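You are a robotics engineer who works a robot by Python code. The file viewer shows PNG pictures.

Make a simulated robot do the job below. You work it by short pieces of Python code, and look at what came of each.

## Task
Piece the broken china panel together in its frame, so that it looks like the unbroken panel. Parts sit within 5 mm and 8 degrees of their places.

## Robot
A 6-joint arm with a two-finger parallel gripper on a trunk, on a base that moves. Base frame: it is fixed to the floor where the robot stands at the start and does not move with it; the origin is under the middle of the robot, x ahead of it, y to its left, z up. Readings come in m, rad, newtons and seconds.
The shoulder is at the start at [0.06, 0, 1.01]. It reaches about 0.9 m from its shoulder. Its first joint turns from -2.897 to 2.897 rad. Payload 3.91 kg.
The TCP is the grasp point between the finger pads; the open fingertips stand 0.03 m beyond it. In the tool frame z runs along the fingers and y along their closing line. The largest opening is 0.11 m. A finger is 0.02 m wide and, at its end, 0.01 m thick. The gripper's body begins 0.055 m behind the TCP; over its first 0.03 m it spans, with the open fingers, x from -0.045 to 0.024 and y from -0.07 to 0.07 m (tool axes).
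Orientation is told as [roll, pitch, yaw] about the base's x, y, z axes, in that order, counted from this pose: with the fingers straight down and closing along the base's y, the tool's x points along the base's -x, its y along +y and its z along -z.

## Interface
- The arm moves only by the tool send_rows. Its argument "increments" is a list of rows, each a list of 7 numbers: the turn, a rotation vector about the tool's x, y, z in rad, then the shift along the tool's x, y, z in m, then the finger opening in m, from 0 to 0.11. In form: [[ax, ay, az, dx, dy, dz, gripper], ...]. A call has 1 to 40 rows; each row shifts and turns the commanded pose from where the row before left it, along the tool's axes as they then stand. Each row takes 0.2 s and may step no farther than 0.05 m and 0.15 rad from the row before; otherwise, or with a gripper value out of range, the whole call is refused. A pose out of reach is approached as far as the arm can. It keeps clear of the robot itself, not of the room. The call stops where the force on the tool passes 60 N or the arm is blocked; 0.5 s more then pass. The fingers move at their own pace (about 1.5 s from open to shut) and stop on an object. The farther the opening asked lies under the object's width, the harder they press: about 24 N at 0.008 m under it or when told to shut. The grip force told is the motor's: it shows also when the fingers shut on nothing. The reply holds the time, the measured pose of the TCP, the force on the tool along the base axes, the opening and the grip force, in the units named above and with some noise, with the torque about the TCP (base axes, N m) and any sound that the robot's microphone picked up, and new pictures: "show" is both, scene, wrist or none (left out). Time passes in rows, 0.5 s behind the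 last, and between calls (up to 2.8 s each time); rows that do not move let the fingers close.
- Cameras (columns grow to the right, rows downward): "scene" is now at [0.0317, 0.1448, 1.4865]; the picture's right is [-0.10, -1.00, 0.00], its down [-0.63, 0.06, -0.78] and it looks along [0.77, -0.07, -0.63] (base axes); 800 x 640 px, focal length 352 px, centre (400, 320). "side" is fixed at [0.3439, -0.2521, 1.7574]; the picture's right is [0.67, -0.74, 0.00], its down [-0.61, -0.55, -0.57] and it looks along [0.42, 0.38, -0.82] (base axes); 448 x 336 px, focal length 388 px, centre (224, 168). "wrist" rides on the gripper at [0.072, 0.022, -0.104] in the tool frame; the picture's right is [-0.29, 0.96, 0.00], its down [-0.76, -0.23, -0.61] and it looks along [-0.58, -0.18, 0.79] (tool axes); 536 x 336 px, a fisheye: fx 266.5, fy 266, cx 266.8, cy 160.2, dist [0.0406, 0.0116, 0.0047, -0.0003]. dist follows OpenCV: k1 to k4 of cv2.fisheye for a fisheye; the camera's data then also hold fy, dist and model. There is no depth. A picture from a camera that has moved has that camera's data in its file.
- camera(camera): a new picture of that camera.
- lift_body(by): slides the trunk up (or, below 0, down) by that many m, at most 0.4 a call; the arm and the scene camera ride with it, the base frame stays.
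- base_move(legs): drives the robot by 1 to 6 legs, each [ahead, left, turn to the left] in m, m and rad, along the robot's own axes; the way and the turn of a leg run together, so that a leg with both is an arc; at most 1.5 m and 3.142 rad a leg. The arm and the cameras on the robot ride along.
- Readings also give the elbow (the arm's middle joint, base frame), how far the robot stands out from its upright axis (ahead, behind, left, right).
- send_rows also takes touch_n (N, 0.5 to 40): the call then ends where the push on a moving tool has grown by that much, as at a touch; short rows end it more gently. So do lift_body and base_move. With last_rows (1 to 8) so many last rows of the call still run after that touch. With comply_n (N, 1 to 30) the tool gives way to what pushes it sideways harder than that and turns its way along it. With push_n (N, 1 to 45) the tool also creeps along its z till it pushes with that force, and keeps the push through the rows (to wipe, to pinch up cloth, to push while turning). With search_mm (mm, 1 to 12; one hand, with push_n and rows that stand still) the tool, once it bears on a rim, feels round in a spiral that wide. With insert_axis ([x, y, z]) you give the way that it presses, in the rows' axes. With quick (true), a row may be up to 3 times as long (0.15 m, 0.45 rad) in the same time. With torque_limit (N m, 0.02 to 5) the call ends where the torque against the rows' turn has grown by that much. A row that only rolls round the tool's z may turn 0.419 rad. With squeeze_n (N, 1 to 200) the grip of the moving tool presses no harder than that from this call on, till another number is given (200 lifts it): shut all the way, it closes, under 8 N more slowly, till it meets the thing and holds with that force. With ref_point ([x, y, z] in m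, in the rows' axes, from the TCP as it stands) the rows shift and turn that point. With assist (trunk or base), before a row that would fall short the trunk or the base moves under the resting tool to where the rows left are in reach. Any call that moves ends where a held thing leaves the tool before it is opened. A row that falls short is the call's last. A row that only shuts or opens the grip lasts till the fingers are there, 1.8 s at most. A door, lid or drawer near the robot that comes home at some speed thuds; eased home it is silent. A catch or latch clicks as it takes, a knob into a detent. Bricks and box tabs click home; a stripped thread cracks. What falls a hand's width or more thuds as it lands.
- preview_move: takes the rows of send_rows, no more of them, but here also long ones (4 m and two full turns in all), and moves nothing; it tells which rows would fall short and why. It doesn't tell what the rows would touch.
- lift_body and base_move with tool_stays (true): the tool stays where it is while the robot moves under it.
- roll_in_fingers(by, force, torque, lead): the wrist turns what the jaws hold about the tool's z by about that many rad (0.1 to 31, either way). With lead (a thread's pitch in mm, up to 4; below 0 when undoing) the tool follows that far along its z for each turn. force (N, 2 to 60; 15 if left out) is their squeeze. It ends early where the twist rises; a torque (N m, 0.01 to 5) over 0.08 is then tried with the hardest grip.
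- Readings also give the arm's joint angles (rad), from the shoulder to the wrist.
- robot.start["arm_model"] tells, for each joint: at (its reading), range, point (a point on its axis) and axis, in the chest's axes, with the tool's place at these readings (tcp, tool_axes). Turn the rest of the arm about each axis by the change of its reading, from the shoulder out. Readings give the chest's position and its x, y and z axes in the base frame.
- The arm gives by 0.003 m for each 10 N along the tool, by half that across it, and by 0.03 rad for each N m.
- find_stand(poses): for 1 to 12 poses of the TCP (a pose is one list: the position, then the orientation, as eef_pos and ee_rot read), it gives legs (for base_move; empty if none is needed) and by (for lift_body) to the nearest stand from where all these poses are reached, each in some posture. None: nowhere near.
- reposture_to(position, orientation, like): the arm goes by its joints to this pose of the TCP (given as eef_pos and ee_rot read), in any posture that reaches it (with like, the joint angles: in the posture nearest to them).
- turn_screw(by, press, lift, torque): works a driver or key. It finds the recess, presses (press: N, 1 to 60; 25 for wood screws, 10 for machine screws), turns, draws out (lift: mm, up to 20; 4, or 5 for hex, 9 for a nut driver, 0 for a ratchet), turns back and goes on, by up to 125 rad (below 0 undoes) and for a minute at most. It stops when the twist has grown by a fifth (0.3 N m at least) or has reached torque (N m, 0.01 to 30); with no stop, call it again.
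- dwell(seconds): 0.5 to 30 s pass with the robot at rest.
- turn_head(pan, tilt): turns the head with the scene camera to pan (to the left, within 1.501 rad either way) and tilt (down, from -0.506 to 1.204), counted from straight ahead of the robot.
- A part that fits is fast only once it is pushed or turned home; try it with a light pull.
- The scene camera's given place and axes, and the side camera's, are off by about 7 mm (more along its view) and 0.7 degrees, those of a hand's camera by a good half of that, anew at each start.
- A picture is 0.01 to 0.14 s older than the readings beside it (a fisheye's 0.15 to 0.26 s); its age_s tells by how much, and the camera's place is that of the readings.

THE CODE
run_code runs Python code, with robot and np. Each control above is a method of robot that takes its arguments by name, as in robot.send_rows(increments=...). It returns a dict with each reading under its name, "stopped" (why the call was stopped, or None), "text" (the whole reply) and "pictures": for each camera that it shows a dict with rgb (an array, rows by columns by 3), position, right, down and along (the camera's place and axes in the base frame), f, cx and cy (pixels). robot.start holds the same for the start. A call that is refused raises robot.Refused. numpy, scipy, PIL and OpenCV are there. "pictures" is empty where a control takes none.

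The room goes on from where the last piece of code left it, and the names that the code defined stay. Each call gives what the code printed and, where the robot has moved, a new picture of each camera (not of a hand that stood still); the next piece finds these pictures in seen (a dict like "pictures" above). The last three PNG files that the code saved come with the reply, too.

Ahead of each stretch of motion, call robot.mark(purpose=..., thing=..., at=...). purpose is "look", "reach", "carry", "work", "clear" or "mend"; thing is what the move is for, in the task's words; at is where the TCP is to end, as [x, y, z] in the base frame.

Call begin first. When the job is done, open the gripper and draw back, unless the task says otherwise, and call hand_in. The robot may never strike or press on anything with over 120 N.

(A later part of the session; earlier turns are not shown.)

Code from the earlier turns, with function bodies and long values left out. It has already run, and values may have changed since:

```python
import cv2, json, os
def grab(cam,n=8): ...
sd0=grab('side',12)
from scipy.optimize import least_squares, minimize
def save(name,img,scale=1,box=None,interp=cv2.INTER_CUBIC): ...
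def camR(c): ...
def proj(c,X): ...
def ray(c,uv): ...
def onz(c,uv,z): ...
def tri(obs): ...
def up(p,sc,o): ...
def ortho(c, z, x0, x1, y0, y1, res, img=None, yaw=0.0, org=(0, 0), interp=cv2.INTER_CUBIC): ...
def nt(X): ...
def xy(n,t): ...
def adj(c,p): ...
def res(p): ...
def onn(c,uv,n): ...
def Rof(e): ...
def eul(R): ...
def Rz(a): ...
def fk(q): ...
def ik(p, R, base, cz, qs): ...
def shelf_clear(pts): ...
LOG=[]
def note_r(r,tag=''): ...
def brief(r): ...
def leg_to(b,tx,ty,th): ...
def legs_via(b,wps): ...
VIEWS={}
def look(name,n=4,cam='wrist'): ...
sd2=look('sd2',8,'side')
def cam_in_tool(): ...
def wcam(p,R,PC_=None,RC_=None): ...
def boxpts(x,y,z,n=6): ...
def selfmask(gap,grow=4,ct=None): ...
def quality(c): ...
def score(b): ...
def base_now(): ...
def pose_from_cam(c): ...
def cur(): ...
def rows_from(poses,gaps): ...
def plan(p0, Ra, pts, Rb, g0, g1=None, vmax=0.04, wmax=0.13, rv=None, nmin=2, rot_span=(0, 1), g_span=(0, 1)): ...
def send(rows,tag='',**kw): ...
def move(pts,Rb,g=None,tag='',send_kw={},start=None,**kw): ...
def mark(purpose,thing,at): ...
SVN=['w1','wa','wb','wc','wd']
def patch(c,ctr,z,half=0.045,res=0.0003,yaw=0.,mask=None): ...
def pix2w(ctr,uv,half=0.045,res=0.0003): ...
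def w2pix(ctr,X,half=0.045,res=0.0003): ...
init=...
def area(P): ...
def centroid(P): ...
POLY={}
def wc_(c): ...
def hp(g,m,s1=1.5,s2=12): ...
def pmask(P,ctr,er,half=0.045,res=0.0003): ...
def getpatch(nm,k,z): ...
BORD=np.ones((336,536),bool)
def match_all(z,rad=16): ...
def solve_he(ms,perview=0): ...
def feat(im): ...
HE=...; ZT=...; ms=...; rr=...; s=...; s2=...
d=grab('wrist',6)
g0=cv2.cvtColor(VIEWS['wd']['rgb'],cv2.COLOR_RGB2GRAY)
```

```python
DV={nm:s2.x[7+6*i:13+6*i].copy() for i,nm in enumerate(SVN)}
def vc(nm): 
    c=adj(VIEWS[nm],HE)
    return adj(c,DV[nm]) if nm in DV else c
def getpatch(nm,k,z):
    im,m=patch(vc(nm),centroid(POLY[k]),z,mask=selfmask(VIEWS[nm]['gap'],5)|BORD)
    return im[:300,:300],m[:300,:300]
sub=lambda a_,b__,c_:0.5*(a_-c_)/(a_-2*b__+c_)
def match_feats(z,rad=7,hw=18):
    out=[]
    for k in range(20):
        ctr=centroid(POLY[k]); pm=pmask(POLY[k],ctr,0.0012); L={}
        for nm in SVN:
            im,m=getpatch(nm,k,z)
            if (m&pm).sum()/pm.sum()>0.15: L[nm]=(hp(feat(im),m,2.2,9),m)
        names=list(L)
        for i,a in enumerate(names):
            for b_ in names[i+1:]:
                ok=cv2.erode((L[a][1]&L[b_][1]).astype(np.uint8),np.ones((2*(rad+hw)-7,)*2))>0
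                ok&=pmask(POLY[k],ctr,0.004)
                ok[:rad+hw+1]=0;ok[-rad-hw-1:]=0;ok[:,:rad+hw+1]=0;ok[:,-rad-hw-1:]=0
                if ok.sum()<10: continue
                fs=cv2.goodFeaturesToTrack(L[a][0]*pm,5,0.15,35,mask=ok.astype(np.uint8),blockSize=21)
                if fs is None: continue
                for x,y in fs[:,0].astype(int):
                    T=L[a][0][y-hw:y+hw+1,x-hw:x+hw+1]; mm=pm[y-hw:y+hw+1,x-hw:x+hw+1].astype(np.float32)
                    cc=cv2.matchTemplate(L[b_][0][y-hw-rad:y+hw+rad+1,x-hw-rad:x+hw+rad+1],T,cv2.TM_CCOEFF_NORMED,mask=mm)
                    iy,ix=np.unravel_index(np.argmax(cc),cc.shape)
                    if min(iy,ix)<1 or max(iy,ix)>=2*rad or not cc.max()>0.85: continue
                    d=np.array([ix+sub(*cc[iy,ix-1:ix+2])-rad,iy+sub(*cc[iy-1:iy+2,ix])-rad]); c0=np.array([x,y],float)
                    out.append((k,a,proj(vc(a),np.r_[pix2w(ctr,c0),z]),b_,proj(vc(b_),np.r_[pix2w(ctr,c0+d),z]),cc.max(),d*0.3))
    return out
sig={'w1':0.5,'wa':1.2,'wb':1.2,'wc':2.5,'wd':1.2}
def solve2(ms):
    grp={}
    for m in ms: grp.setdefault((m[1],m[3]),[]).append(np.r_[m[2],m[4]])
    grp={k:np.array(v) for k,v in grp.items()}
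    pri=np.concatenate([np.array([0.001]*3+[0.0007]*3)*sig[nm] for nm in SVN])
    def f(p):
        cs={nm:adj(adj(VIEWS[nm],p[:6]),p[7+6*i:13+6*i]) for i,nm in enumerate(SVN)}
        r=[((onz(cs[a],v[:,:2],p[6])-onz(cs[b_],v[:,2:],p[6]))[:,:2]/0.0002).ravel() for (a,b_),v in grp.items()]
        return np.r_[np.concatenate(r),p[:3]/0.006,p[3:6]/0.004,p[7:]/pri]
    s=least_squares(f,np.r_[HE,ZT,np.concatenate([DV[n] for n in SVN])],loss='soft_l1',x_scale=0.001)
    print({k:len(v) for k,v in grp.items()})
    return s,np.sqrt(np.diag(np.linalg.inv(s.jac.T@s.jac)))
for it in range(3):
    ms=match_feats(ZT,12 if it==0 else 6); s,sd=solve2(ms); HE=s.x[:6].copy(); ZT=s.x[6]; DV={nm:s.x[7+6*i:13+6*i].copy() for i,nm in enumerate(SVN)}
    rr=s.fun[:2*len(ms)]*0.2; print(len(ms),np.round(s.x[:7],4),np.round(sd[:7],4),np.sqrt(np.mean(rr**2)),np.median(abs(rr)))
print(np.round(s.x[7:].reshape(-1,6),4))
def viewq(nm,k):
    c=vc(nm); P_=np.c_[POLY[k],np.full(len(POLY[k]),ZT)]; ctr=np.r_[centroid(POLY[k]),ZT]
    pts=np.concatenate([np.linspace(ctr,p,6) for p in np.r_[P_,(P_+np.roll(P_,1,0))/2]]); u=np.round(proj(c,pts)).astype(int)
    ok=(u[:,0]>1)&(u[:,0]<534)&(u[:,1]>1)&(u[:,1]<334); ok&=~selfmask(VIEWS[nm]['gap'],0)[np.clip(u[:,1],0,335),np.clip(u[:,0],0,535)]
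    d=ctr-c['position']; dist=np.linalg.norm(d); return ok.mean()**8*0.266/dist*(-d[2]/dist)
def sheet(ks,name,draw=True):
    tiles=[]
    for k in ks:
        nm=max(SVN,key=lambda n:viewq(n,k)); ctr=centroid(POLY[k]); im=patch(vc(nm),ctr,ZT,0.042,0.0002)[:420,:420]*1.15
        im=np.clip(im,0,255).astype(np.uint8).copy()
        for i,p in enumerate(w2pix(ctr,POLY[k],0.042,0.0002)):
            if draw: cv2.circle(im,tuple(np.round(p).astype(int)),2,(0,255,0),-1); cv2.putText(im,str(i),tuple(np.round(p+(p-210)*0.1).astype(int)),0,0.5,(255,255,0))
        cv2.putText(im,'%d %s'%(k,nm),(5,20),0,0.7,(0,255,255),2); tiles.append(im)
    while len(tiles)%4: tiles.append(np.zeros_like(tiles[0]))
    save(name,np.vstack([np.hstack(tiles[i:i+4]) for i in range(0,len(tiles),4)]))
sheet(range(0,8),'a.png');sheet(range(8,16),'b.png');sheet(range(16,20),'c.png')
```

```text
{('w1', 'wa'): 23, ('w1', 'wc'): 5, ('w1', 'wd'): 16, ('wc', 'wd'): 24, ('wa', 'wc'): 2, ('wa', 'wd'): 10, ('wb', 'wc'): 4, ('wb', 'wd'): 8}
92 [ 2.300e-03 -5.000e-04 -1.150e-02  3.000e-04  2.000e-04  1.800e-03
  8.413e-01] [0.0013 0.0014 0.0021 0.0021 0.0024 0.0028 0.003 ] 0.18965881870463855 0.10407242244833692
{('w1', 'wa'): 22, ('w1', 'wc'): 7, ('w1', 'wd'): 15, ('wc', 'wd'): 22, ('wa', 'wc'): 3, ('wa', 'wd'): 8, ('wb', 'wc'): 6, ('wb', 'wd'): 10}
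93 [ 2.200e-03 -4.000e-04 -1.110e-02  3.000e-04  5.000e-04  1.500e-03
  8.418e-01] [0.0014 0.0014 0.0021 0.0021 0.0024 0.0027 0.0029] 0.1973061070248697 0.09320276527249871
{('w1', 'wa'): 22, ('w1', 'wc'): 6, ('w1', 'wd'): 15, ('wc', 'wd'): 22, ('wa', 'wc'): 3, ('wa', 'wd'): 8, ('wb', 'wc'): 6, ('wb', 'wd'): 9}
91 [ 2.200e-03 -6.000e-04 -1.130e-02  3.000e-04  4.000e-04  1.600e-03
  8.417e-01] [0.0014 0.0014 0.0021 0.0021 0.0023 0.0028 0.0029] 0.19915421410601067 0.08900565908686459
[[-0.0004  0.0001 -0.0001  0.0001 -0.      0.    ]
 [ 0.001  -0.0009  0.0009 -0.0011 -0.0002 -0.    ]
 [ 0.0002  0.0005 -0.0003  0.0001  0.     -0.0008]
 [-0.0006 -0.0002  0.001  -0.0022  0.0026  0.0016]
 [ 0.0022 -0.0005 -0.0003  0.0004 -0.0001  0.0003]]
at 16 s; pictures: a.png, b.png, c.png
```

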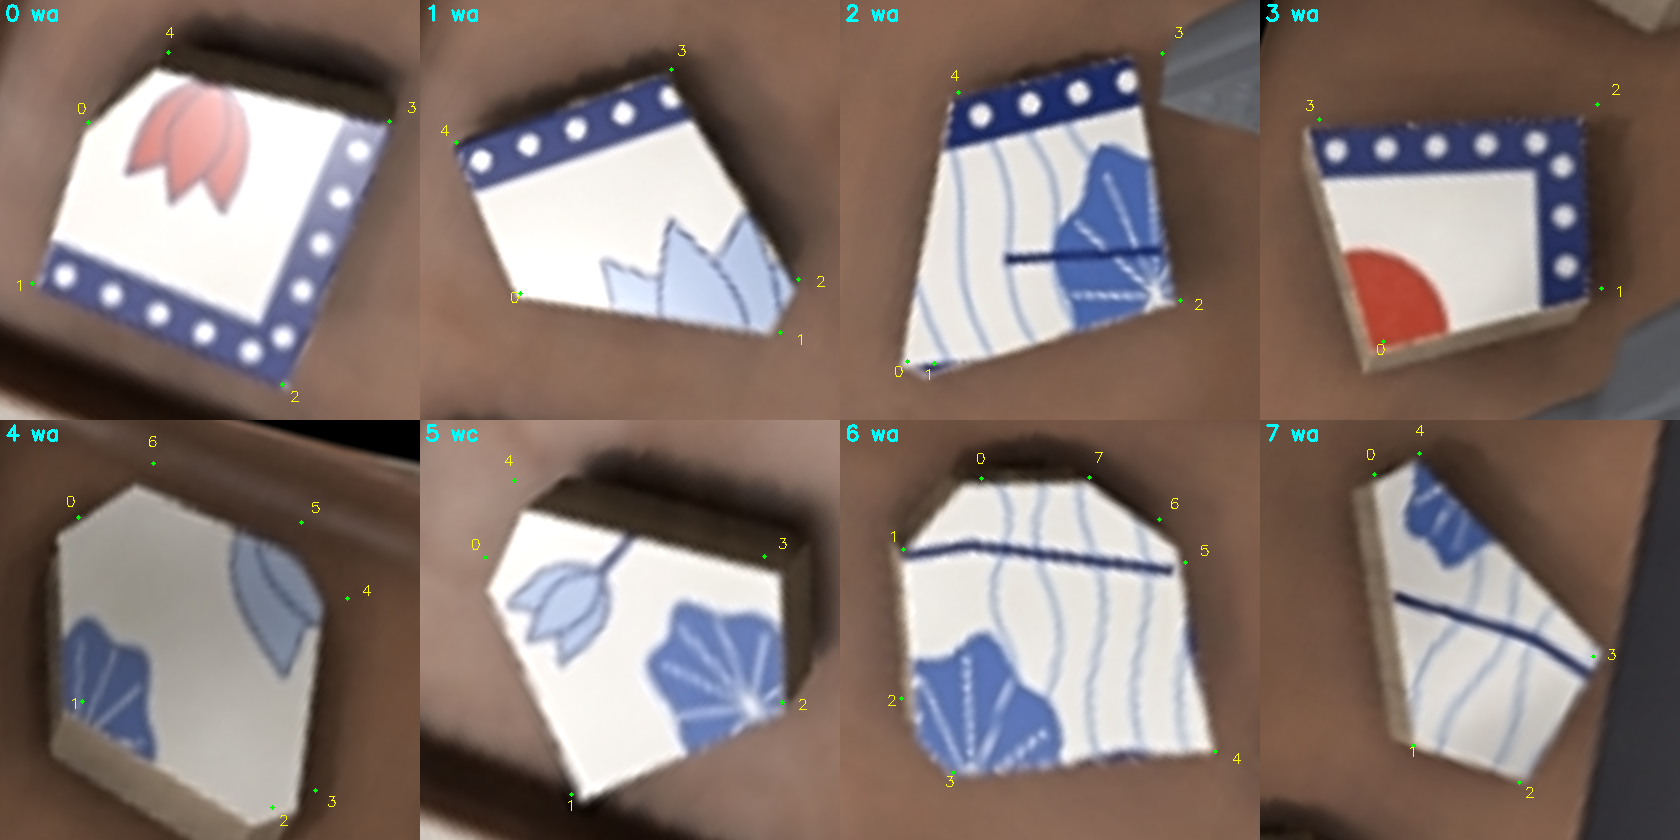

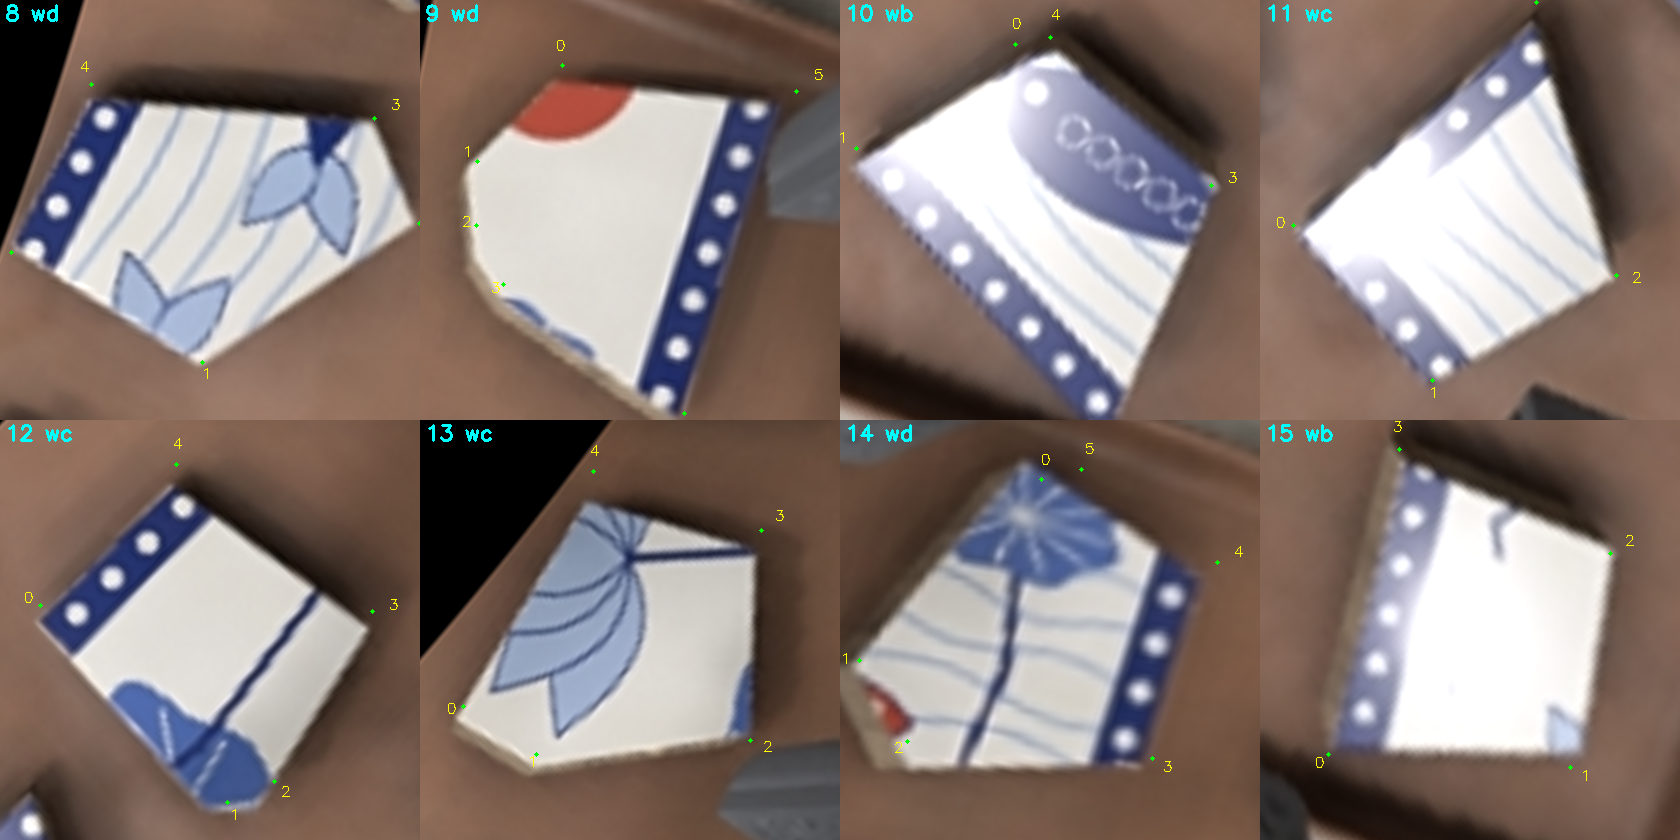

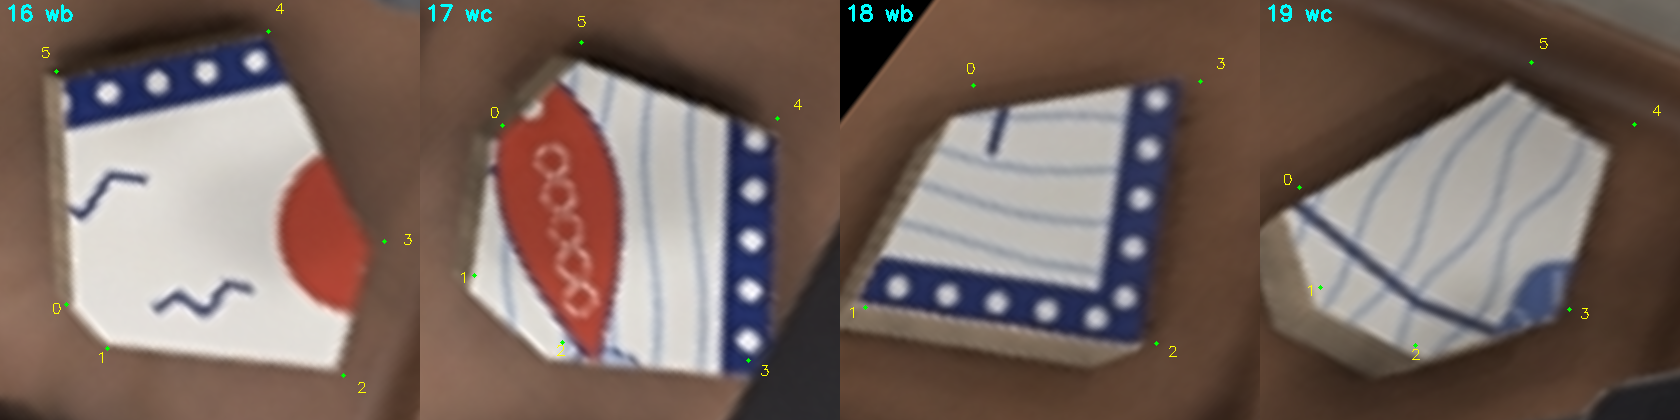

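```python
clk={0:[(157,68),(88,124),(35,286),(285,386),(388,122)],1:[(456,146),(518,295),(772,336),(797,291),(669,75)],
2:[(952,97),(903,366),(925,376),(1176,303),(1133,58)],3:[(1310,128),(1372,351),(1588,298),(1583,118)],
4:[(135,484),(58,538),(66,712),(260,826),(297,808),(322,602),(298,553)],5:[(522,511),(488,590),(582,801),(786,709),(780,573)],
6:[(965,485),(903,551),(915,733),(957,774),(1215,751),(1177,546),(1090,483)],7:[(1375,482),(1414,741),(1530,782),(1600,655),(1415,460)],
8:[(92,97),(12,246),(203,365),(420,220),(373,122)],9:[(552,80),(467,172),(472,250),(503,300),(685,418),(780,104)],
10:[(1030,55),(855,163),(1112,428),(1218,185),(1058,52)],11:[(1296,234),(1436,386),(1613,279),(1535,22)],
12:[(38,622),(210,810),(258,808),(369,628),(173,485)],13:[(456,718),(536,759),(752,730),(755,551),(585,502)],
14:[(1022,462),(853,667),(897,765),(1140,768),(1200,578)],15:[(1402,452),(1335,750),(1583,752),(1612,548)],
16:[(60,80),(70,305),(106,343),(340,369),(368,247),(268,37)],17:[(580,62),(497,135),(471,290),(550,360),(770,378),(778,133)],
18:[(950,118),(860,302),(1141,343),(1182,80)],19:[(1283,210),(1322,308),(1425,358),(1558,318),(1610,150),(1510,82)]}
OLD=dict(POLY)
for k,v in clk.items():
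    v=np.array(v,float)-[420*(k%4),420*((k//4)%2)]
    P_=pix2w(centroid(OLD[k]),v,0.042,0.0002); POLY[k]=P_ if area(P_)>0 else P_[::-1]
CLK=dict(POLY)
from scipy.ndimage import gaussian_filter1d
def sample(img,uv): 
    uv=uv.astype(np.float32); return cv2.remap(img,uv[...,0],uv[...,1],cv2.INTER_CUBIC,borderMode=cv2.BORDER_REPLICATE)
def edge_pts(c,bad,A,B,out,rng_=2.0,step=0.001,skip=0.0012,minc=18):
    # image points of the strongest colour step across the 3D edge A-B; out = outward 3D direction
    L=np.linalg.norm(B-A); n=max(2,int((L-2*skip)/step)+1); s_=np.linspace(min(skip/L,.35),1-min(skip/L,.35),n)
    X=A+(B-A)*s_[:,None]; u=proj(c,X); tg=proj(c,X+(B-A)/L*1e-4)-u; tg/=np.linalg.norm(tg,axis=1,keepdims=True)
    nr=np.stack([tg[:,1],-tg[:,0]],1); o=proj(c,X+out*1e-4)-u; sg=np.sign((o*nr).sum(1)); nr*=sg[:,None]
    ds=np.arange(-rng_-2,rng_+2.01,0.25); U=u[:,None]+ds[None,:,None]*nr[:,None]
    H_,W_=bad.shape; Ui=np.round(U).astype(int)
    ok=((Ui[...,0]>0)&(Ui[...,0]<W_-1)&(Ui[...,1]>0)&(Ui[...,1]<H_-1)&~bad[np.clip(Ui[...,1],0,H_-1),np.clip(Ui[...,0],0,W_-1)]).all(1)
    img=c['rgb'].astype(np.float32)
    pr=(sample(img,U)*2+sample(img,U+tg[:,None]*0.6)+sample(img,U-tg[:,None]*0.6))/4
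    g=np.linalg.norm(gaussian_filter1d(pr,2.0,axis=1,order=1,mode='nearest'),axis=2)*4
    wt=np.exp(-0.5*(ds/(rng_*1.0))**2); j=np.argmax((g*wt)[:,8:-8],1)+8; ii=np.arange(n)
    for _ in range(4):
        j=np.clip(j+(g[ii,j+1]>g[ii,j])*1-((g[ii,j-1]>g[ii,j])&~(g[ii,j+1]>g[ii,j]))*1,2,len(ds)-3)
    a_,b_,c_=g[ii,j-1],g[ii,j],g[ii,j+1]; den=a_-2*b_+c_
    off=ds[j]+0.25*np.where(den<-1e-6,0.5*(a_-c_)/np.minimum(den,-1e-6),0)
    ok&=(b_>minc)&(abs(off)<=rng_)&(b_>=a_)&(b_>=c_)
    return (u+off[:,None]*nr)[ok],b_[ok],nr[ok],s_[ok]
def outn(A,B): d=B-A; d=d/np.linalg.norm(d); return np.array([d[1],-d[0]])
def fit_poly(k,names,rng_=1.8,verbose=False,P_=None,z=None):
    P_=POLY[k] if P_ is None else P_; z=ZT if z is None else z; lines=[];info=[]
    for i in range(len(P_)):
        A,B=P_[i],P_[(i+1)%len(P_)]; o=outn(A,B); L=np.linalg.norm(B-A); d=(B-A)/L; Ds=[];inf=[]
        for nm in names:
            c=vc(nm); A3,B3=np.r_[A,z],np.r_[B,z]
            uv,st,nr,_=edge_pts(c,SM[nm],A3,B3,np.r_[o,0],rng_)
            if len(uv)<2: continue
            X=onz(c,uv,z)[:,:2]; sc=np.abs(((proj(c,np.c_[X+o*1e-4,np.full(len(X),z)])-uv)*nr).sum(1))/1e-4
            w=sc*np.minimum(st/50,1)*(0.5 if nm=='w1' else 1)
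            e=(X-A)@o; Ds.append(np.c_[(X-A)@d-L/2,e,w]); inf.append('%s:%.2f(%d)'%(nm,np.median(e)*1000,len(e)))
        if not Ds: lines.append((A,o)); info.append('none'); continue
        D=np.concatenate(Ds)
        s_=least_squares(lambda p:np.r_[(D[:,1]-p[0]-p[1]*D[:,0])*D[:,2]/0.25,p[1]/0.1],[0,0],loss='cauchy',x_scale=[1e-3,.05])
        a0,a1=s_.x; M=(A+B)/2+o*a0; dd=d+o*a1; lines.append((M,outn(M,M+dd))); info.append(' '.join(inf))
    V=[]
    for i in range(len(P_)):
        (m0,n0),(m1,n1)=lines[i-1],lines[i]; V.append(np.linalg.solve(np.array([n0,n1]),[n0@m0,n1@m1]))
    if verbose: print(k,info)
    return np.array(V)
SM={nm:selfmask(0.11,3) for nm in SVN}
for k in range(20):
    for it,rg in enumerate((2.0,1.3,1.2)): POLY[k]=fit_poly(k,SVN,rg,verbose=(it==2))
def sheet(ks,name):
    tiles=[]
    for k in ks:
        nm=max(SVN,key=lambda n:viewq(n,k)); ctr=centroid(POLY[k]); im=patch(vc(nm),ctr,ZT,0.047,0.0002)[:470,:470]*1.15
        im=np.clip(im,0,255).astype(np.uint8).copy(); pp=w2pix(ctr,POLY[k],0.047,0.0002)
        cv2.polylines(im,[np.round(pp*16).astype(np.int32)],True,(0,255,0),1,cv2.LINE_AA,4)
        for i,p in enumerate(pp): cv2.putText(im,str(i),tuple(np.round(p+(p-235)*0.1).astype(int)),0,0.5,(255,255,0))
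        cv2.putText(im,'%d %s'%(k,nm),(5,20),0,0.7,(0,255,255),2); tiles.append(im)
    while len(tiles)%4: tiles.append(np.zeros_like(tiles[0]))
    save(name,np.vstack([np.hstack(tiles[i:i+4]) for i in range(0,len(tiles),4)]))
sheet(range(0,8),'a.png');sheet(range(8,16),'b.png');sheet(range(16,20),'c.png')
print(sum(area(POLY[k]) for k in POLY))
```

```text
0 ['w1:0.14(17) wa:-0.03(17)', 'w1:0.16(26) wa:-0.00(28)', 'w1:-0.30(40) wa:-0.13(34) wc:0.56(24)', 'w1:0.51(47) wa:0.12(32) wc:0.03(32)', 'w1:0.32(43) wa:-0.04(46)']
1 ['w1:0.17(28) wa:0.01(28)', 'w1:0.31(49) wa:-0.04(49)', 'w1:-0.25(9) wa:-0.01(9)', 'w1:0.05(47) wa:-0.01(48)', 'w1:0.02(16) wa:0.00(38)']
2 ['w1:0.00(19) wa:0.00(51)', 'w1:1.23(2) wa:-0.07(3)', 'wa:-0.01(50)', 'w1:-0.39(6) wa:0.03(27)', 'w1:0.33(22) wa:-0.10(35)']
3 ['w1:-0.27(39) wa:-0.00(43)', 'w1:0.46(41) wa:0.02(38)', 'w1:-0.28(16) wa:0.08(29)', 'w1:0.10(40) wa:-0.03(27)']
4 ['w1:0.15(17) wa:-0.01(17)', 'w1:0.24(32) wa:0.01(32)', 'w1:-0.02(41) wa:0.01(35)', 'w1:-0.10(8) wa:0.01(8)', 'w1:0.09(40) wa:0.01(40)', 'w1:0.03(9) wa:0.02(9)', 'w1:0.05(33) wa:-0.02(33)']
5 ['w1:0.41(16) wc:-0.04(16) wd:0.00(16)', 'w1:0.05(44) wb:-0.29(4) wc:0.04(44) wd:0.00(44)', 'w1:0.36(42) wb:-0.04(42) wc:0.02(42) wd:0.05(42)', 'w1:0.15(23) wa:0.05(3) wb:0.08(8) wc:0.07(25) wd:-0.78(25)', 'w1:0.13(51) wa:-0.25(2) wc:-0.02(51) wd:0.03(51)']
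6 ['w1:0.08(16) wa:0.01(17) wd:-0.03(17)', 'w1:0.18(35) wa:0.08(29) wc:-0.75(7) wd:-0.06(35)', 'w1:-0.65(7) wa:0.47(7) wc:-0.10(9) wd:0.23(9)', 'w1:0.05(48) wa:0.06(42) wc:0.01(36) wd:-0.07(44)', 'w1:0.05(39) wa:0.00(37) wc:-0.02(36) wd:-0.00(39)', 'w1:0.01(20) wa:0.09(20) wc:-0.04(5) wd:-0.03(20)', 'w1:0.36(23) wa:0.05(23) wd:-0.10(23)']
7 ['w1:0.18(14) wa:0.11(51) wd:-0.10(51)', 'w1:0.53(21) wa:0.02(21) wd:-0.12(21)', 'w1:-0.25(23) wa:-0.04(10) wd:0.03(27)', 'wa:0.09(44) wd:-0.09(51)', 'wa:0.03(8) wd:-0.00(8)']
8 ['w1:-1.83(3) wd:0.03(24)', 'wd:0.01(41)', 'wd:-0.00(50)', 'wd:-0.02(20)', 'w1:-1.70(4) wd:0.00(50)']
9 ['w1:0.11(23) wa:0.01(23) wd:0.00(23)', 'w1:0.23(16) wa:0.06(16) wd:-0.08(16)', 'w1:0.20(2) wa:0.24(2) wd:-0.08(2)', 'w1:0.16(42) wa:0.88(3) wd:0.02(38)', 'w1:-0.51(40) wa:-0.12(4) wd:-0.00(27)', 'w1:0.00(41) wa:0.06(39) wd:-0.00(41)']
10 ['w1:0.52(34) wb:-0.16(35) wc:0.09(37) wd:0.33(38)', 'w1:0.28(32) wb:0.01(61) wc:0.43(49) wd:-0.16(55)', 'wb:-0.00(49) wc:0.36(5) wd:-0.04(47)', 'wb:-0.15(39) wc:-0.01(21) wd:1.12(40)', 'w1:0.91(2) wb:-0.34(5) wc:0.03(5) wd:0.49(5)']
11 ['w1:0.46(38) wb:0.03(11) wc:-0.10(35) wd:0.10(26)', 'wb:0.04(40) wc:-0.09(36) wd:0.07(38)', 'w1:0.72(7) wb:0.09(23) wc:-0.05(51) wd:-0.01(51)', 'w1:-1.42(49) wc:-0.08(55) wd:1.27(18)']
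12 ['w1:0.03(18) wc:0.07(49) wd:-0.10(29)', 'wb:-0.07(6) wc:0.06(9)', 'wb:-0.03(16) wc:0.03(41)', 'wc:0.02(45) wd:-0.12(24)', 'w1:-1.70(22) wc:-0.01(36) wd:-0.03(15)']
13 ['wc:0.04(17) wd:-0.03(17)', 'wc:-0.02(41) wd:0.03(41)', 'wc:0.03(34) wd:-0.07(28)', 'wc:-0.04(32) wd:0.04(31)', 'wc:-0.07(49) wd:0.16(49)']
14 ['wd:0.01(40)', 'wd:-0.03(18)', 'wc:-0.02(44) wd:0.01(44)', 'wc:0.21(28) wd:-0.43(25)', 'wc:0.05(18) wd:-0.05(32)']
15 ['wb:0.20(42) wd:-0.26(41)', 'wb:-0.06(46) wd:0.31(43)', 'wb:0.03(39) wd:-0.03(39)', 'wb:-0.04(44) wc:0.07(16) wd:0.19(44)']
16 ['wb:0.01(39) wc:-0.08(41) wd:0.17(27)', 'wb:-0.01(8) wc:-0.15(8) wd:0.15(8)', 'wb:-0.00(44) wc:-0.15(2) wd:0.13(14)', 'wb:-0.07(22)', 'wb:0.00(41)', 'wb:-0.16(4) wc:0.02(23)']
17 ['wb:0.05(14) wc:-0.15(21) wd:0.19(22)', 'wb:0.03(28) wc:-0.06(26)', 'wb:-0.12(19) wc:0.14(19)', 'wc:0.01(30)', 'wb:0.00(6) wc:0.08(15)', 'wb:0.01(38) wc:0.04(39) wd:-0.13(38)']
18 ['wb:-0.01(39) wd:0.00(38)', 'wb:-0.01(52) wd:-0.01(12)', 'wb:-0.11(29)', 'wb:0.01(37)']
19 ['wb:0.25(5) wc:-0.07(18)', 'wb:0.13(23) wc:-0.04(23)', 'wb:-0.50(18) wc:0.07(25)', 'wc:0.01(34)', 'wc:0.02(22)', 'wc:-0.02(50)']
0.04939790849488219
at 16 s; pictures: a.png, b.png, c.png
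```

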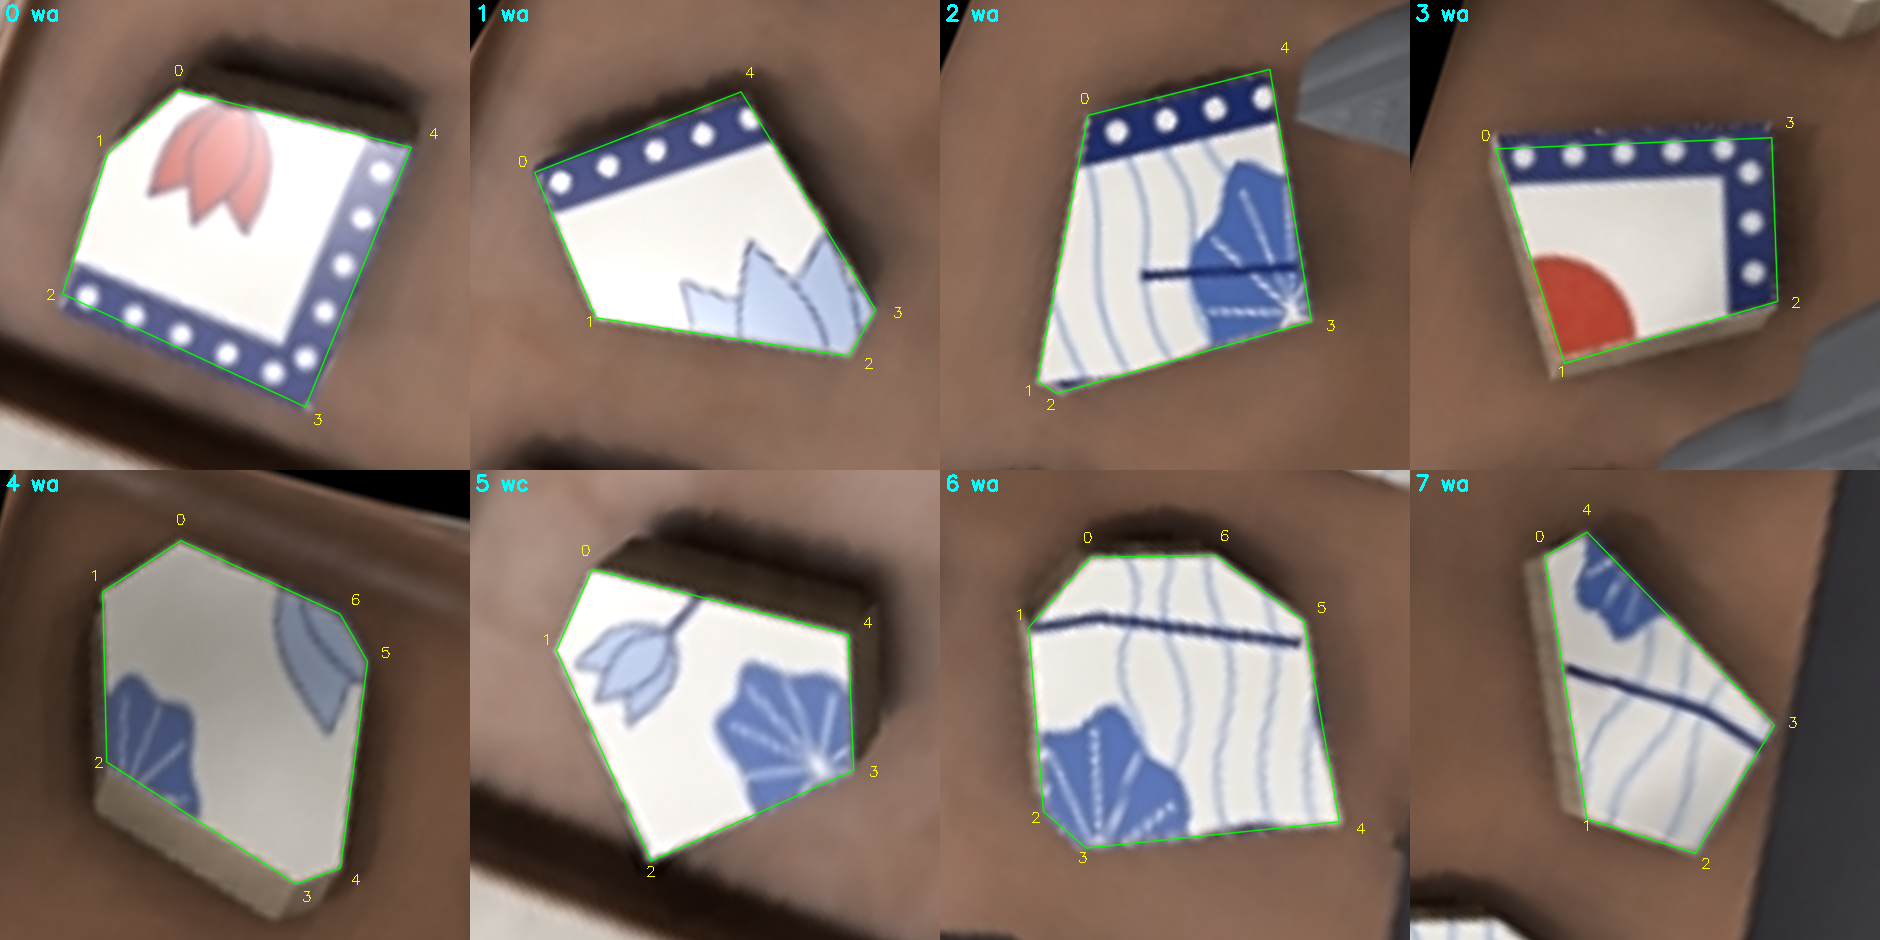

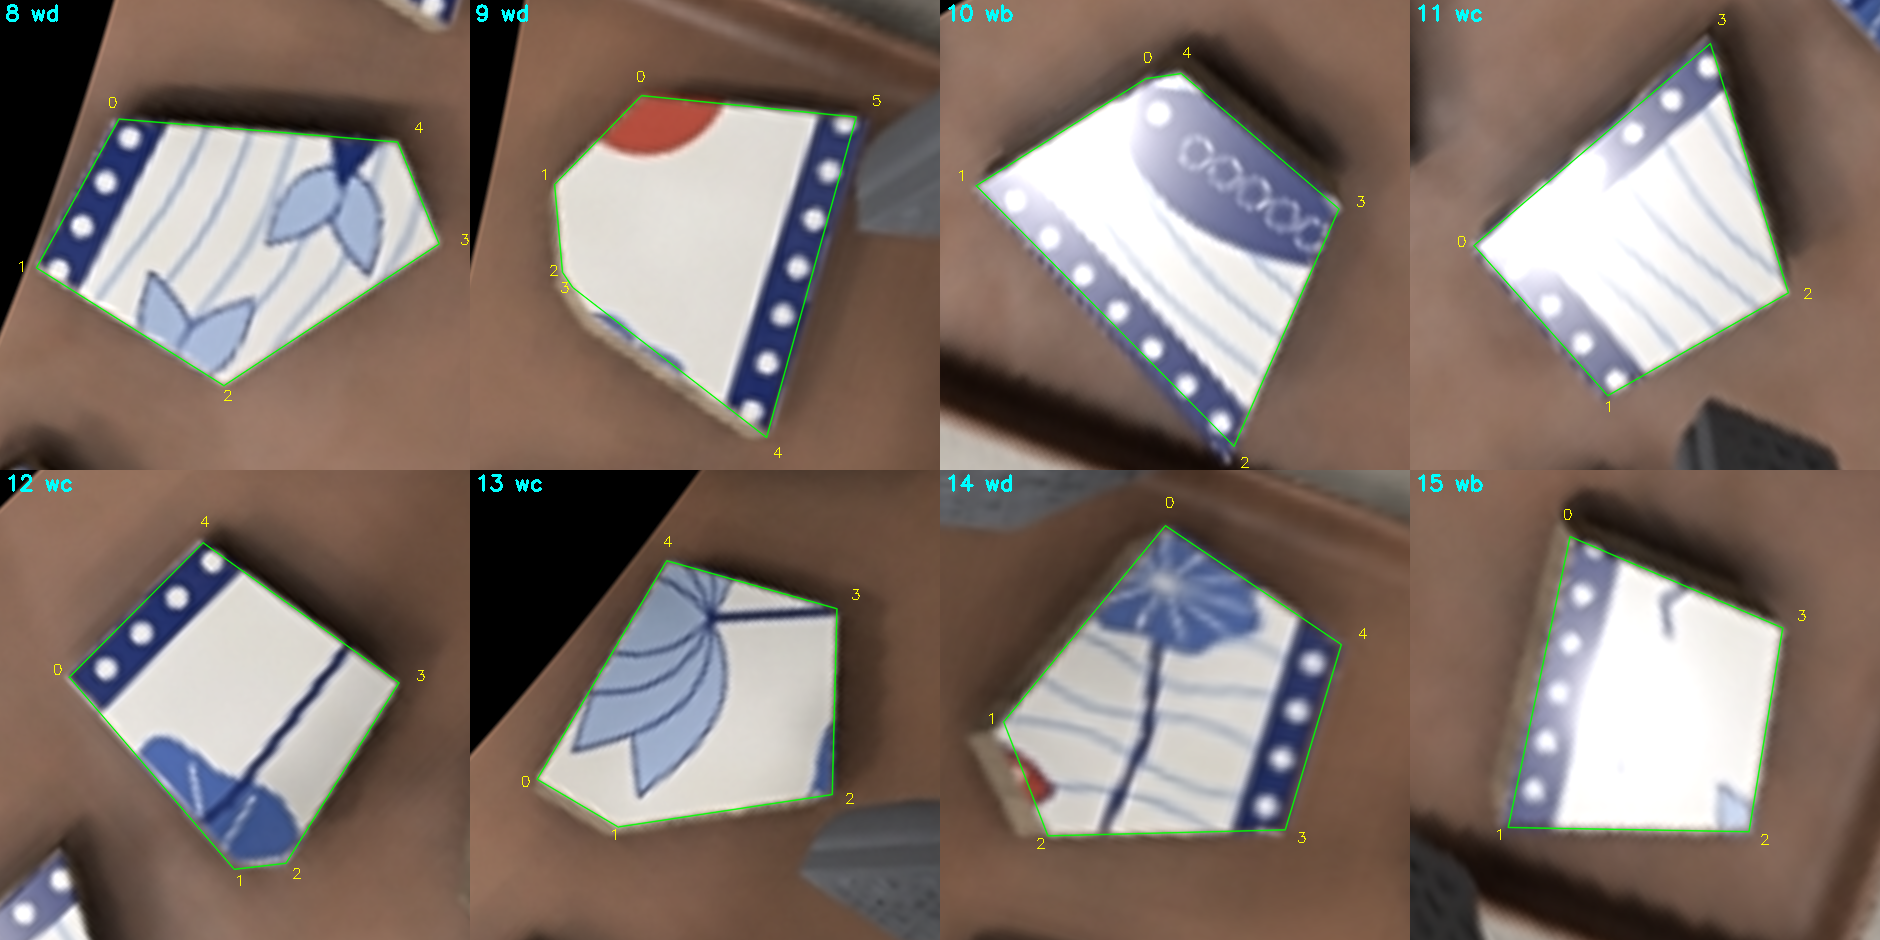

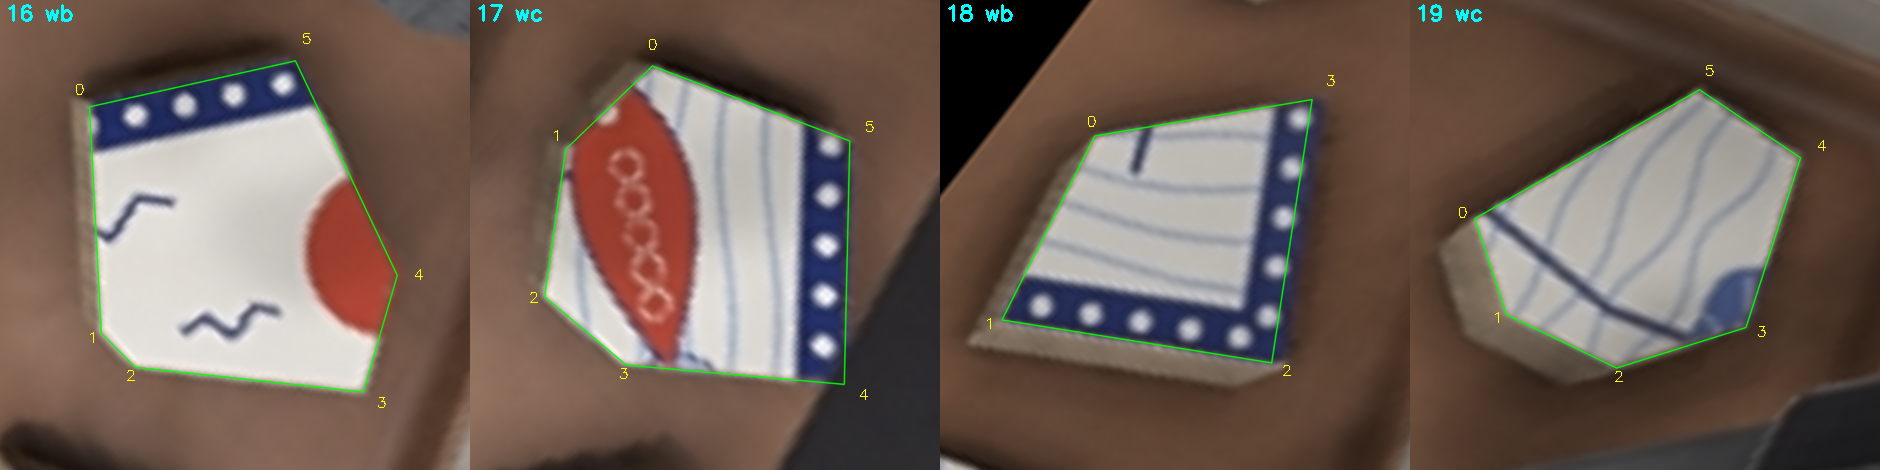

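```python
PW,PH=0.26,0.195
# reference: panel coords (a right, b up), origin at the centre
refcor=np.array([up(p,7,(290,110)) for p in [(437,177),(963,812),(517,1155),(103,548)]],np.float32)
HR=cv2.getPerspectiveTransform(np.float32([[-130,97.5],[130,97.5],[130,-97.5],[-130,-97.5]]),refcor)
sdm=(sd0['rgb']*12+sd2['rgb']*8)/20
def refimg(res=0.0005,mg=0.02):
    a=np.arange(-PW/2-mg,PW/2+mg,res); b_=np.arange(PH/2+mg,-PH/2-mg,-res); A,B=np.meshgrid(a,b_)
    uv=cv2.perspectiveTransform(np.stack([A,B],-1).astype(np.float32)*1000,HR)
    return sample(sdm.astype(np.float32),uv)
def R2(a): return np.array([[np.cos(a),-np.sin(a)],[np.sin(a),np.cos(a)]])
C0={k:centroid(CLK[k]) for k in CLK}   # fixed shard origins on the tray
def bestview(k):
    pref={0:'w1',10:'wc',11:'wd',15:'wd'}
    return pref.get(k) or max(SVN,key=lambda n:viewq(n,k))
def piece_img(k,th,res,half,nm=None):
    # shard turned by th, in panel picture axes
    a=np.arange(-half,half+res/2,res); A,B=np.meshgrid(a,-a); X=np.stack([A,B],-1)@R2(th)+C0[k]
    c=vc(nm or bestview(k)); im=sample(c['rgb'].astype(np.float32),proj(c,np.dstack([X,np.full(A.shape,ZT)])))
    pp=(CLK[k]-C0[k])@R2(th).T; m=np.zeros(A.shape,np.uint8)
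    cv2.fillPoly(m,[np.round(np.c_[pp[:,0]+half,half-pp[:,1]]/res*16).astype(np.int32)],1,shift=4)
    return im,m
grid=[[0,1,15,16,3],[12,13,4,5,9],[2,6,19,7,14],[11,10,8,17,18]]
res=0.001; mg=0.06; RI=refimg(res,mg); POSE={}
for ri,row in enumerate(grid):
    for ci,k in enumerate(row):
        best=(-1,)
        a0,b0=(ci-2)*0.052,(1.5-ri)*0.049
        for th in np.radians(np.arange(0,360,2)):
            im,m=piece_img(k,th,res,0.045); im=cv2.GaussianBlur(im,(0,0),0.9); m=cv2.erode(m,np.ones((5,5)))
            x0=int(round((a0+PW/2+mg)/res)); y0=int(round((PH/2+mg-b0)/res)); rr_=24
            sub_=RI[y0-45-rr_:y0+46+rr_,x0-45-rr_:x0+46+rr_]
            cc=np.nan_to_num(cv2.matchTemplate(sub_,im,cv2.TM_CCOEFF_NORMED,mask=np.repeat(m[...,None],3,2).astype(np.float32)),posinf=0,neginf=0)
            iy,ix=np.unravel_index(np.argmax(cc),cc.shape)
            if cc[iy,ix]>best[0]: best=(cc[iy,ix],(x0+ix-rr_)*res-PW/2-mg,PH/2+mg-(y0+iy-rr_)*res,th)
        POSE[k]=np.array(best[1:]); print(k,np.round(best[0],2),np.round(POSE[k][:2]*1000),round(np.degrees(best[3])))
def ppoly(k,P_=None,pose=None):
    pose=POSE[k] if pose is None else pose
    return ((POLY[k] if P_ is None else P_)-C0[k])@R2(pose[2]).T+pose[:2]
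def render(name,polys,res=0.0002,mg=0.008,labels=True):
    a=np.arange(-PW/2-mg,PW/2+mg,res); b_=np.arange(PH/2+mg,-PH/2-mg,-res); A,B=np.meshgrid(a,b_); out=np.zeros(A.shape+(3,),np.float32)
    tp=lambda P_:np.c_[P_[:,0]+PW/2+mg,PH/2+mg-P_[:,1]]/res
    for k in range(20):
        m=np.zeros(A.shape,np.uint8); cv2.fillPoly(m,[np.round(tp(ppoly(k,polys[k]))*16).astype(np.int32)],1,shift=4); m=m>0
        X=(np.c_[A[m],B[m]]-POSE[k][:2])@R2(POSE[k][2])+C0[k]; c=vc(bestview(k)); uv=proj(c,np.c_[X,np.full(len(X),ZT)])
        from scipy.ndimage import map_coordinates
        out[m]=np.stack([map_coordinates(c['rgb'][...,j],[uv[:,1],uv[:,0]],order=1) for j in range(3)],1)
    out=np.clip(out*1.1,0,255).astype(np.uint8)
    if labels:
        for k in range(20):
            pp=tp(ppoly(k,polys[k])); cc=pp.mean(0); cv2.putText(out,str(k),tuple(cc.astype(int)),0,1,(0,160,0),2)
            for i,p in enumerate(pp): cv2.putText(out,str(i),tuple((p+(cc-p)*0.14+[-5,5]).astype(int)),0,0.5,(255,0,255),1)
    save(name,out)
render('a.png',CLK)
```

```text
0 0.96 [-103.   70.] 292
1 0.94 [-47.  72.] 72
15 0.95 [ 1. 74.] 14
16 0.95 [53. 64.] 78
3 0.93 [103.  76.] 88
12 0.94 [-102.   21.] 134
13 0.91 [-56.  32.] 4
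4 0.87 [-5. 24.] 194
5 0.96 [43. 14.] 316
9 0.98 [106.  28.] 108
2 0.95 [-102.  -23.] 166
6 0.96 [-52. -20.] 358
19 0.87 [  8. -23.] 212
7 0.91 [ 60. -18.] 22
14 0.95 [100. -27.] 108
11 0.94 [-108.  -70.] 138
10 0.91 [-54. -74.] 138
8 0.92 [ -4. -66.] 208
17 0.94 [ 50. -70.] 0
18 0.96 [104. -76.] 98
at 16 s; pictures: a.png
```

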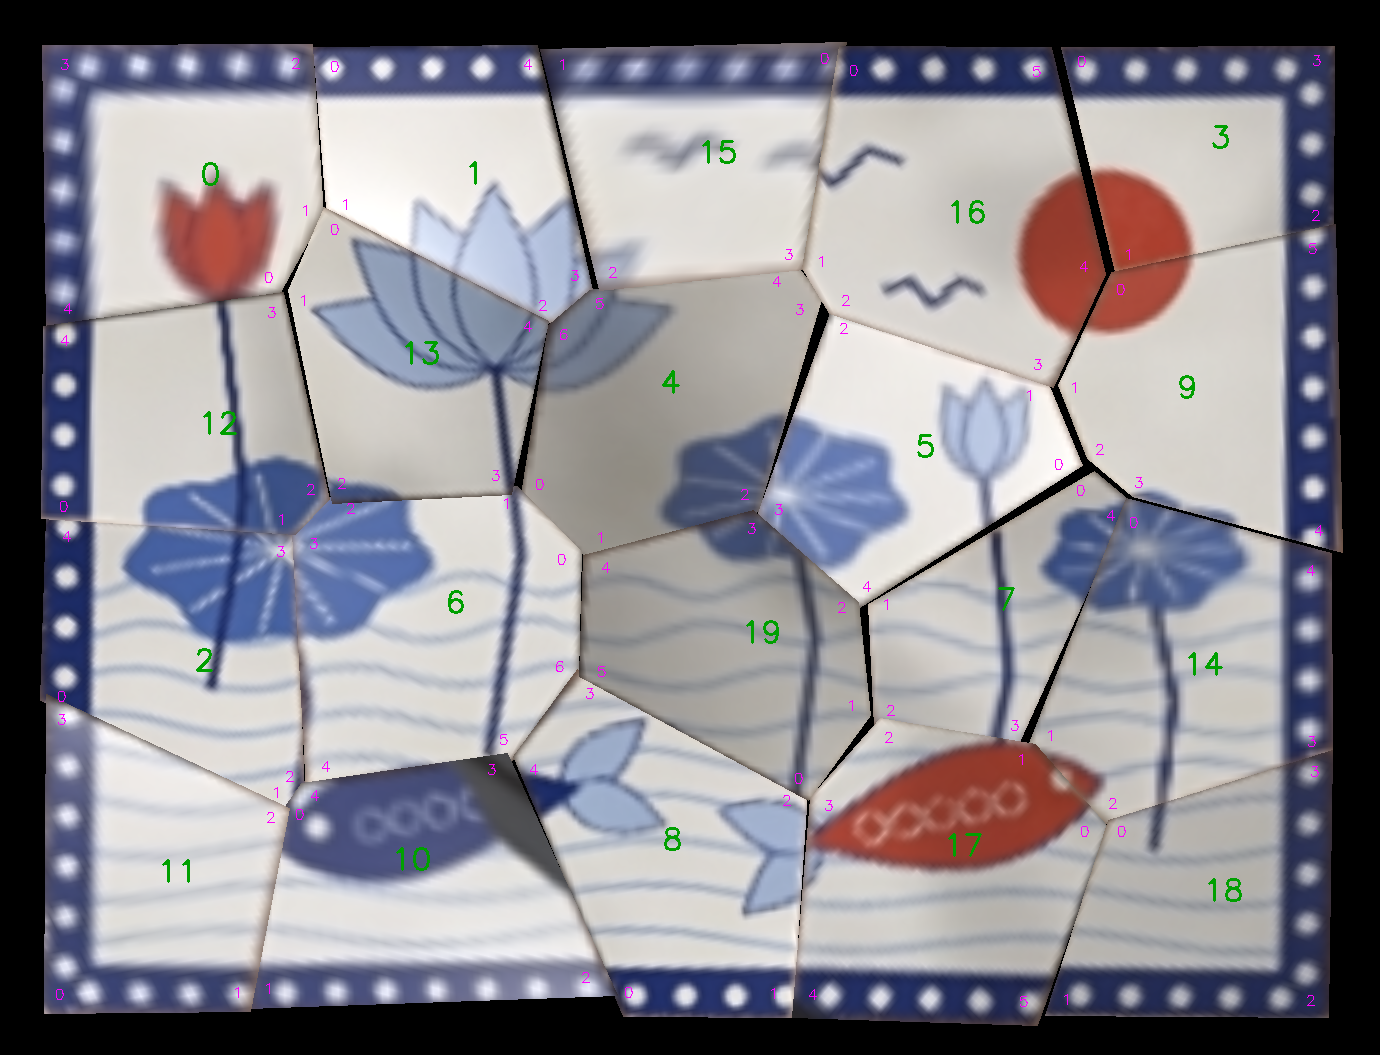

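```python
# topology: shard edges (i -> i+1) that lie on the panel's border
BE={0:{2:'T',3:'L'},1:{4:'T'},15:{0:'T'},16:{5:'T'},3:{3:'T',2:'R'},9:{4:'R'},14:{3:'R'},18:{2:'R',1:'B'},17:{4:'B'},8:{0:'B'},10:{1:'B'},11:{0:'B',3:'L'},2:{4:'L'},12:{4:'L'}}
from scipy.ndimage import label, center_of_mass
def find_dots(k,nm,P_=None,c=None,z=None,bad=None):
    P_=CLK[k] if P_ is None else P_; c=c or vc(nm); z=ZT if z is None else z; bad=SM[nm] if bad is None else bad
    ctr=centroid(P_); res=0.0002; half=0.05
    im=ortho(c,z,-half,half,-half,half,res,org=ctr)[:500,:500]; m=ortho(c,z,-half,half,-half,half,res,img=(~(bad|BORD)).astype(np.float32),org=ctr,interp=cv2.INTER_LINEAR)[:500,:500]>0.99
    g=im[...,:2].mean(2); f=cv2.GaussianBlur(g,(0,0),5)-cv2.GaussianBlur(g,(0,0),11); out=[]
    mx=(f==cv2.dilate(f,np.ones((25,25))))&(f>12)
    inner=pmask(P_,ctr,0.0028,half,res)
    for y,x in zip(*np.nonzero(mx&inner)):
        X=pix2w(ctr,[x,y],half,res)
        ds=[-(X-P_[i])@outn(P_[i],P_[(i+1)%len(P_)]) for i in BE[k]]
        if not any(0.003<d<0.0068 for d in ds): continue
        if not m[y-20:y+21,x-20:x+21].all(): continue
        yy,xx=np.mgrid[-20:21,-20:21]; cx=cy=0.; G=g[y-20:y+21,x-20:x+21]
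        for _ in range(5):
            rr=np.hypot(xx-cx,yy-cy); lo=np.median(G[(rr>16)&(rr<19)]); hi=G[rr<5].mean()
            w=np.clip((G-lo)/max(hi-lo,1)-0.3,0,0.5)*(rr<16); cx,cy=(w*xx).sum()/w.sum(),(w*yy).sum()/w.sum()
        if hi-lo<45: continue
        out.append(pix2w(ctr,[x+cx,y+cy],half,res))
    return np.array(out).reshape(-1,2)
DOTS={}
for k in BE:
    allp=[]
    for nm in SVN[1:]:
        q=viewq(nm,k)
        d=find_dots(k,nm)
        for p in d: allp.append((p,nm))
        if len(d)>2:
            s_=np.linalg.norm(d[:,None]-d[None],axis=2); s_=s_[(s_>0.0085)&(s_<0.0115)]
            print(k,nm,len(d),'pitch %.2f'%(s_.mean()*1000))
    cl=[]
    for p,nm in allp:
        for c_ in cl:
            if np.linalg.norm(c_[0]-p)<0.002: c_.append(p);break
        else: cl.append([p])
    DOTS[k]=np.array([np.mean(c_,0) for c_ in cl])
    print('  ',k,np.round(ppoly(k,DOTS[k])*1000,1).tolist())
```

```text
0 wa 10 pitch 10.05
   0 [[-125.4, 47.2], [-125.5, 57.3], [-125.5, 67.4], [-80.4, 92.5], [-125.5, 77.4], [-90.5, 92.5], [-100.5, 92.5], [-110.5, 92.6], [-125.5, 87.5], [-120.5, 92.6]]
1 wa 4 pitch 10.00
   1 [[-41.6, 92.0], [-51.6, 92.0], [-61.6, 91.9], [-71.6, 91.8]]
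15 wb 5 pitch 10.03
15 wd 5 pitch 10.00
   15 [[19.1, 91.9], [9.2, 91.8], [-0.9, 91.6], [-10.9, 91.8], [-21.0, 91.8]]
16 wb 4 pitch 10.06
16 wc 4 pitch 10.06
   16 [[68.7, 91.9], [58.6, 91.8], [48.5, 91.8], [38.5, 91.8]]
3 wa 8 pitch 10.02
   3 [[119.1, 91.7], [109.1, 91.7], [99.1, 91.7], [89.1, 91.6], [79.1, 91.5], [124.2, 86.8], [124.2, 76.8], [124.3, 66.8]]
   9 [[124.5, 18.0], [124.6, 7.9]]
14 wc 4 pitch 10.07
14 wd 4 pitch 10.05
   14 [[123.8, -10.3], [123.8, -20.4], [123.8, -30.4], [123.8, -40.4]]
18 wb 10 pitch 10.03
   18 [[123.9, -49.1], [123.7, -59.1], [123.5, -69.2], [123.4, -79.1], [77.9, -93.4], [87.9, -93.6], [123.2, -89.2], [97.9, -93.8], [108.0, -94.0], [118.0, -94.1]]
17 wb 3 pitch 10.08
17 wc 3 pitch 10.13
   17 [[68.2, -94.9], [58.0, -94.6], [48.0, -94.3]]
8 wd 3 pitch 10.04
   8 [[-11.0, -93.5], [-1.0, -93.6], [9.0, -93.6]]
   10 [[-80.8, -92.9]]
11 wc 5 pitch 10.10
11 wd 9 pitch 10.08
   11 [[-90.1, -93.3], [-124.5, -47.6], [-124.7, -57.7], [-110.3, -93.0], [-100.2, -93.3], [-124.7, -67.6], [-125.0, -77.7], [-125.0, -87.8], [-120.2, -92.9]]
2 wa 3 pitch 10.07
   2 [[-124.8, -9.8], [-125.0, -19.8], [-125.1, -29.9]]
12 wc 3 pitch 10.05
   12 [[-125.1, 28.5], [-125.3, 18.5], [-125.4, 8.5]]
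at 16 s; pictures: none, as the robot has not moved
```

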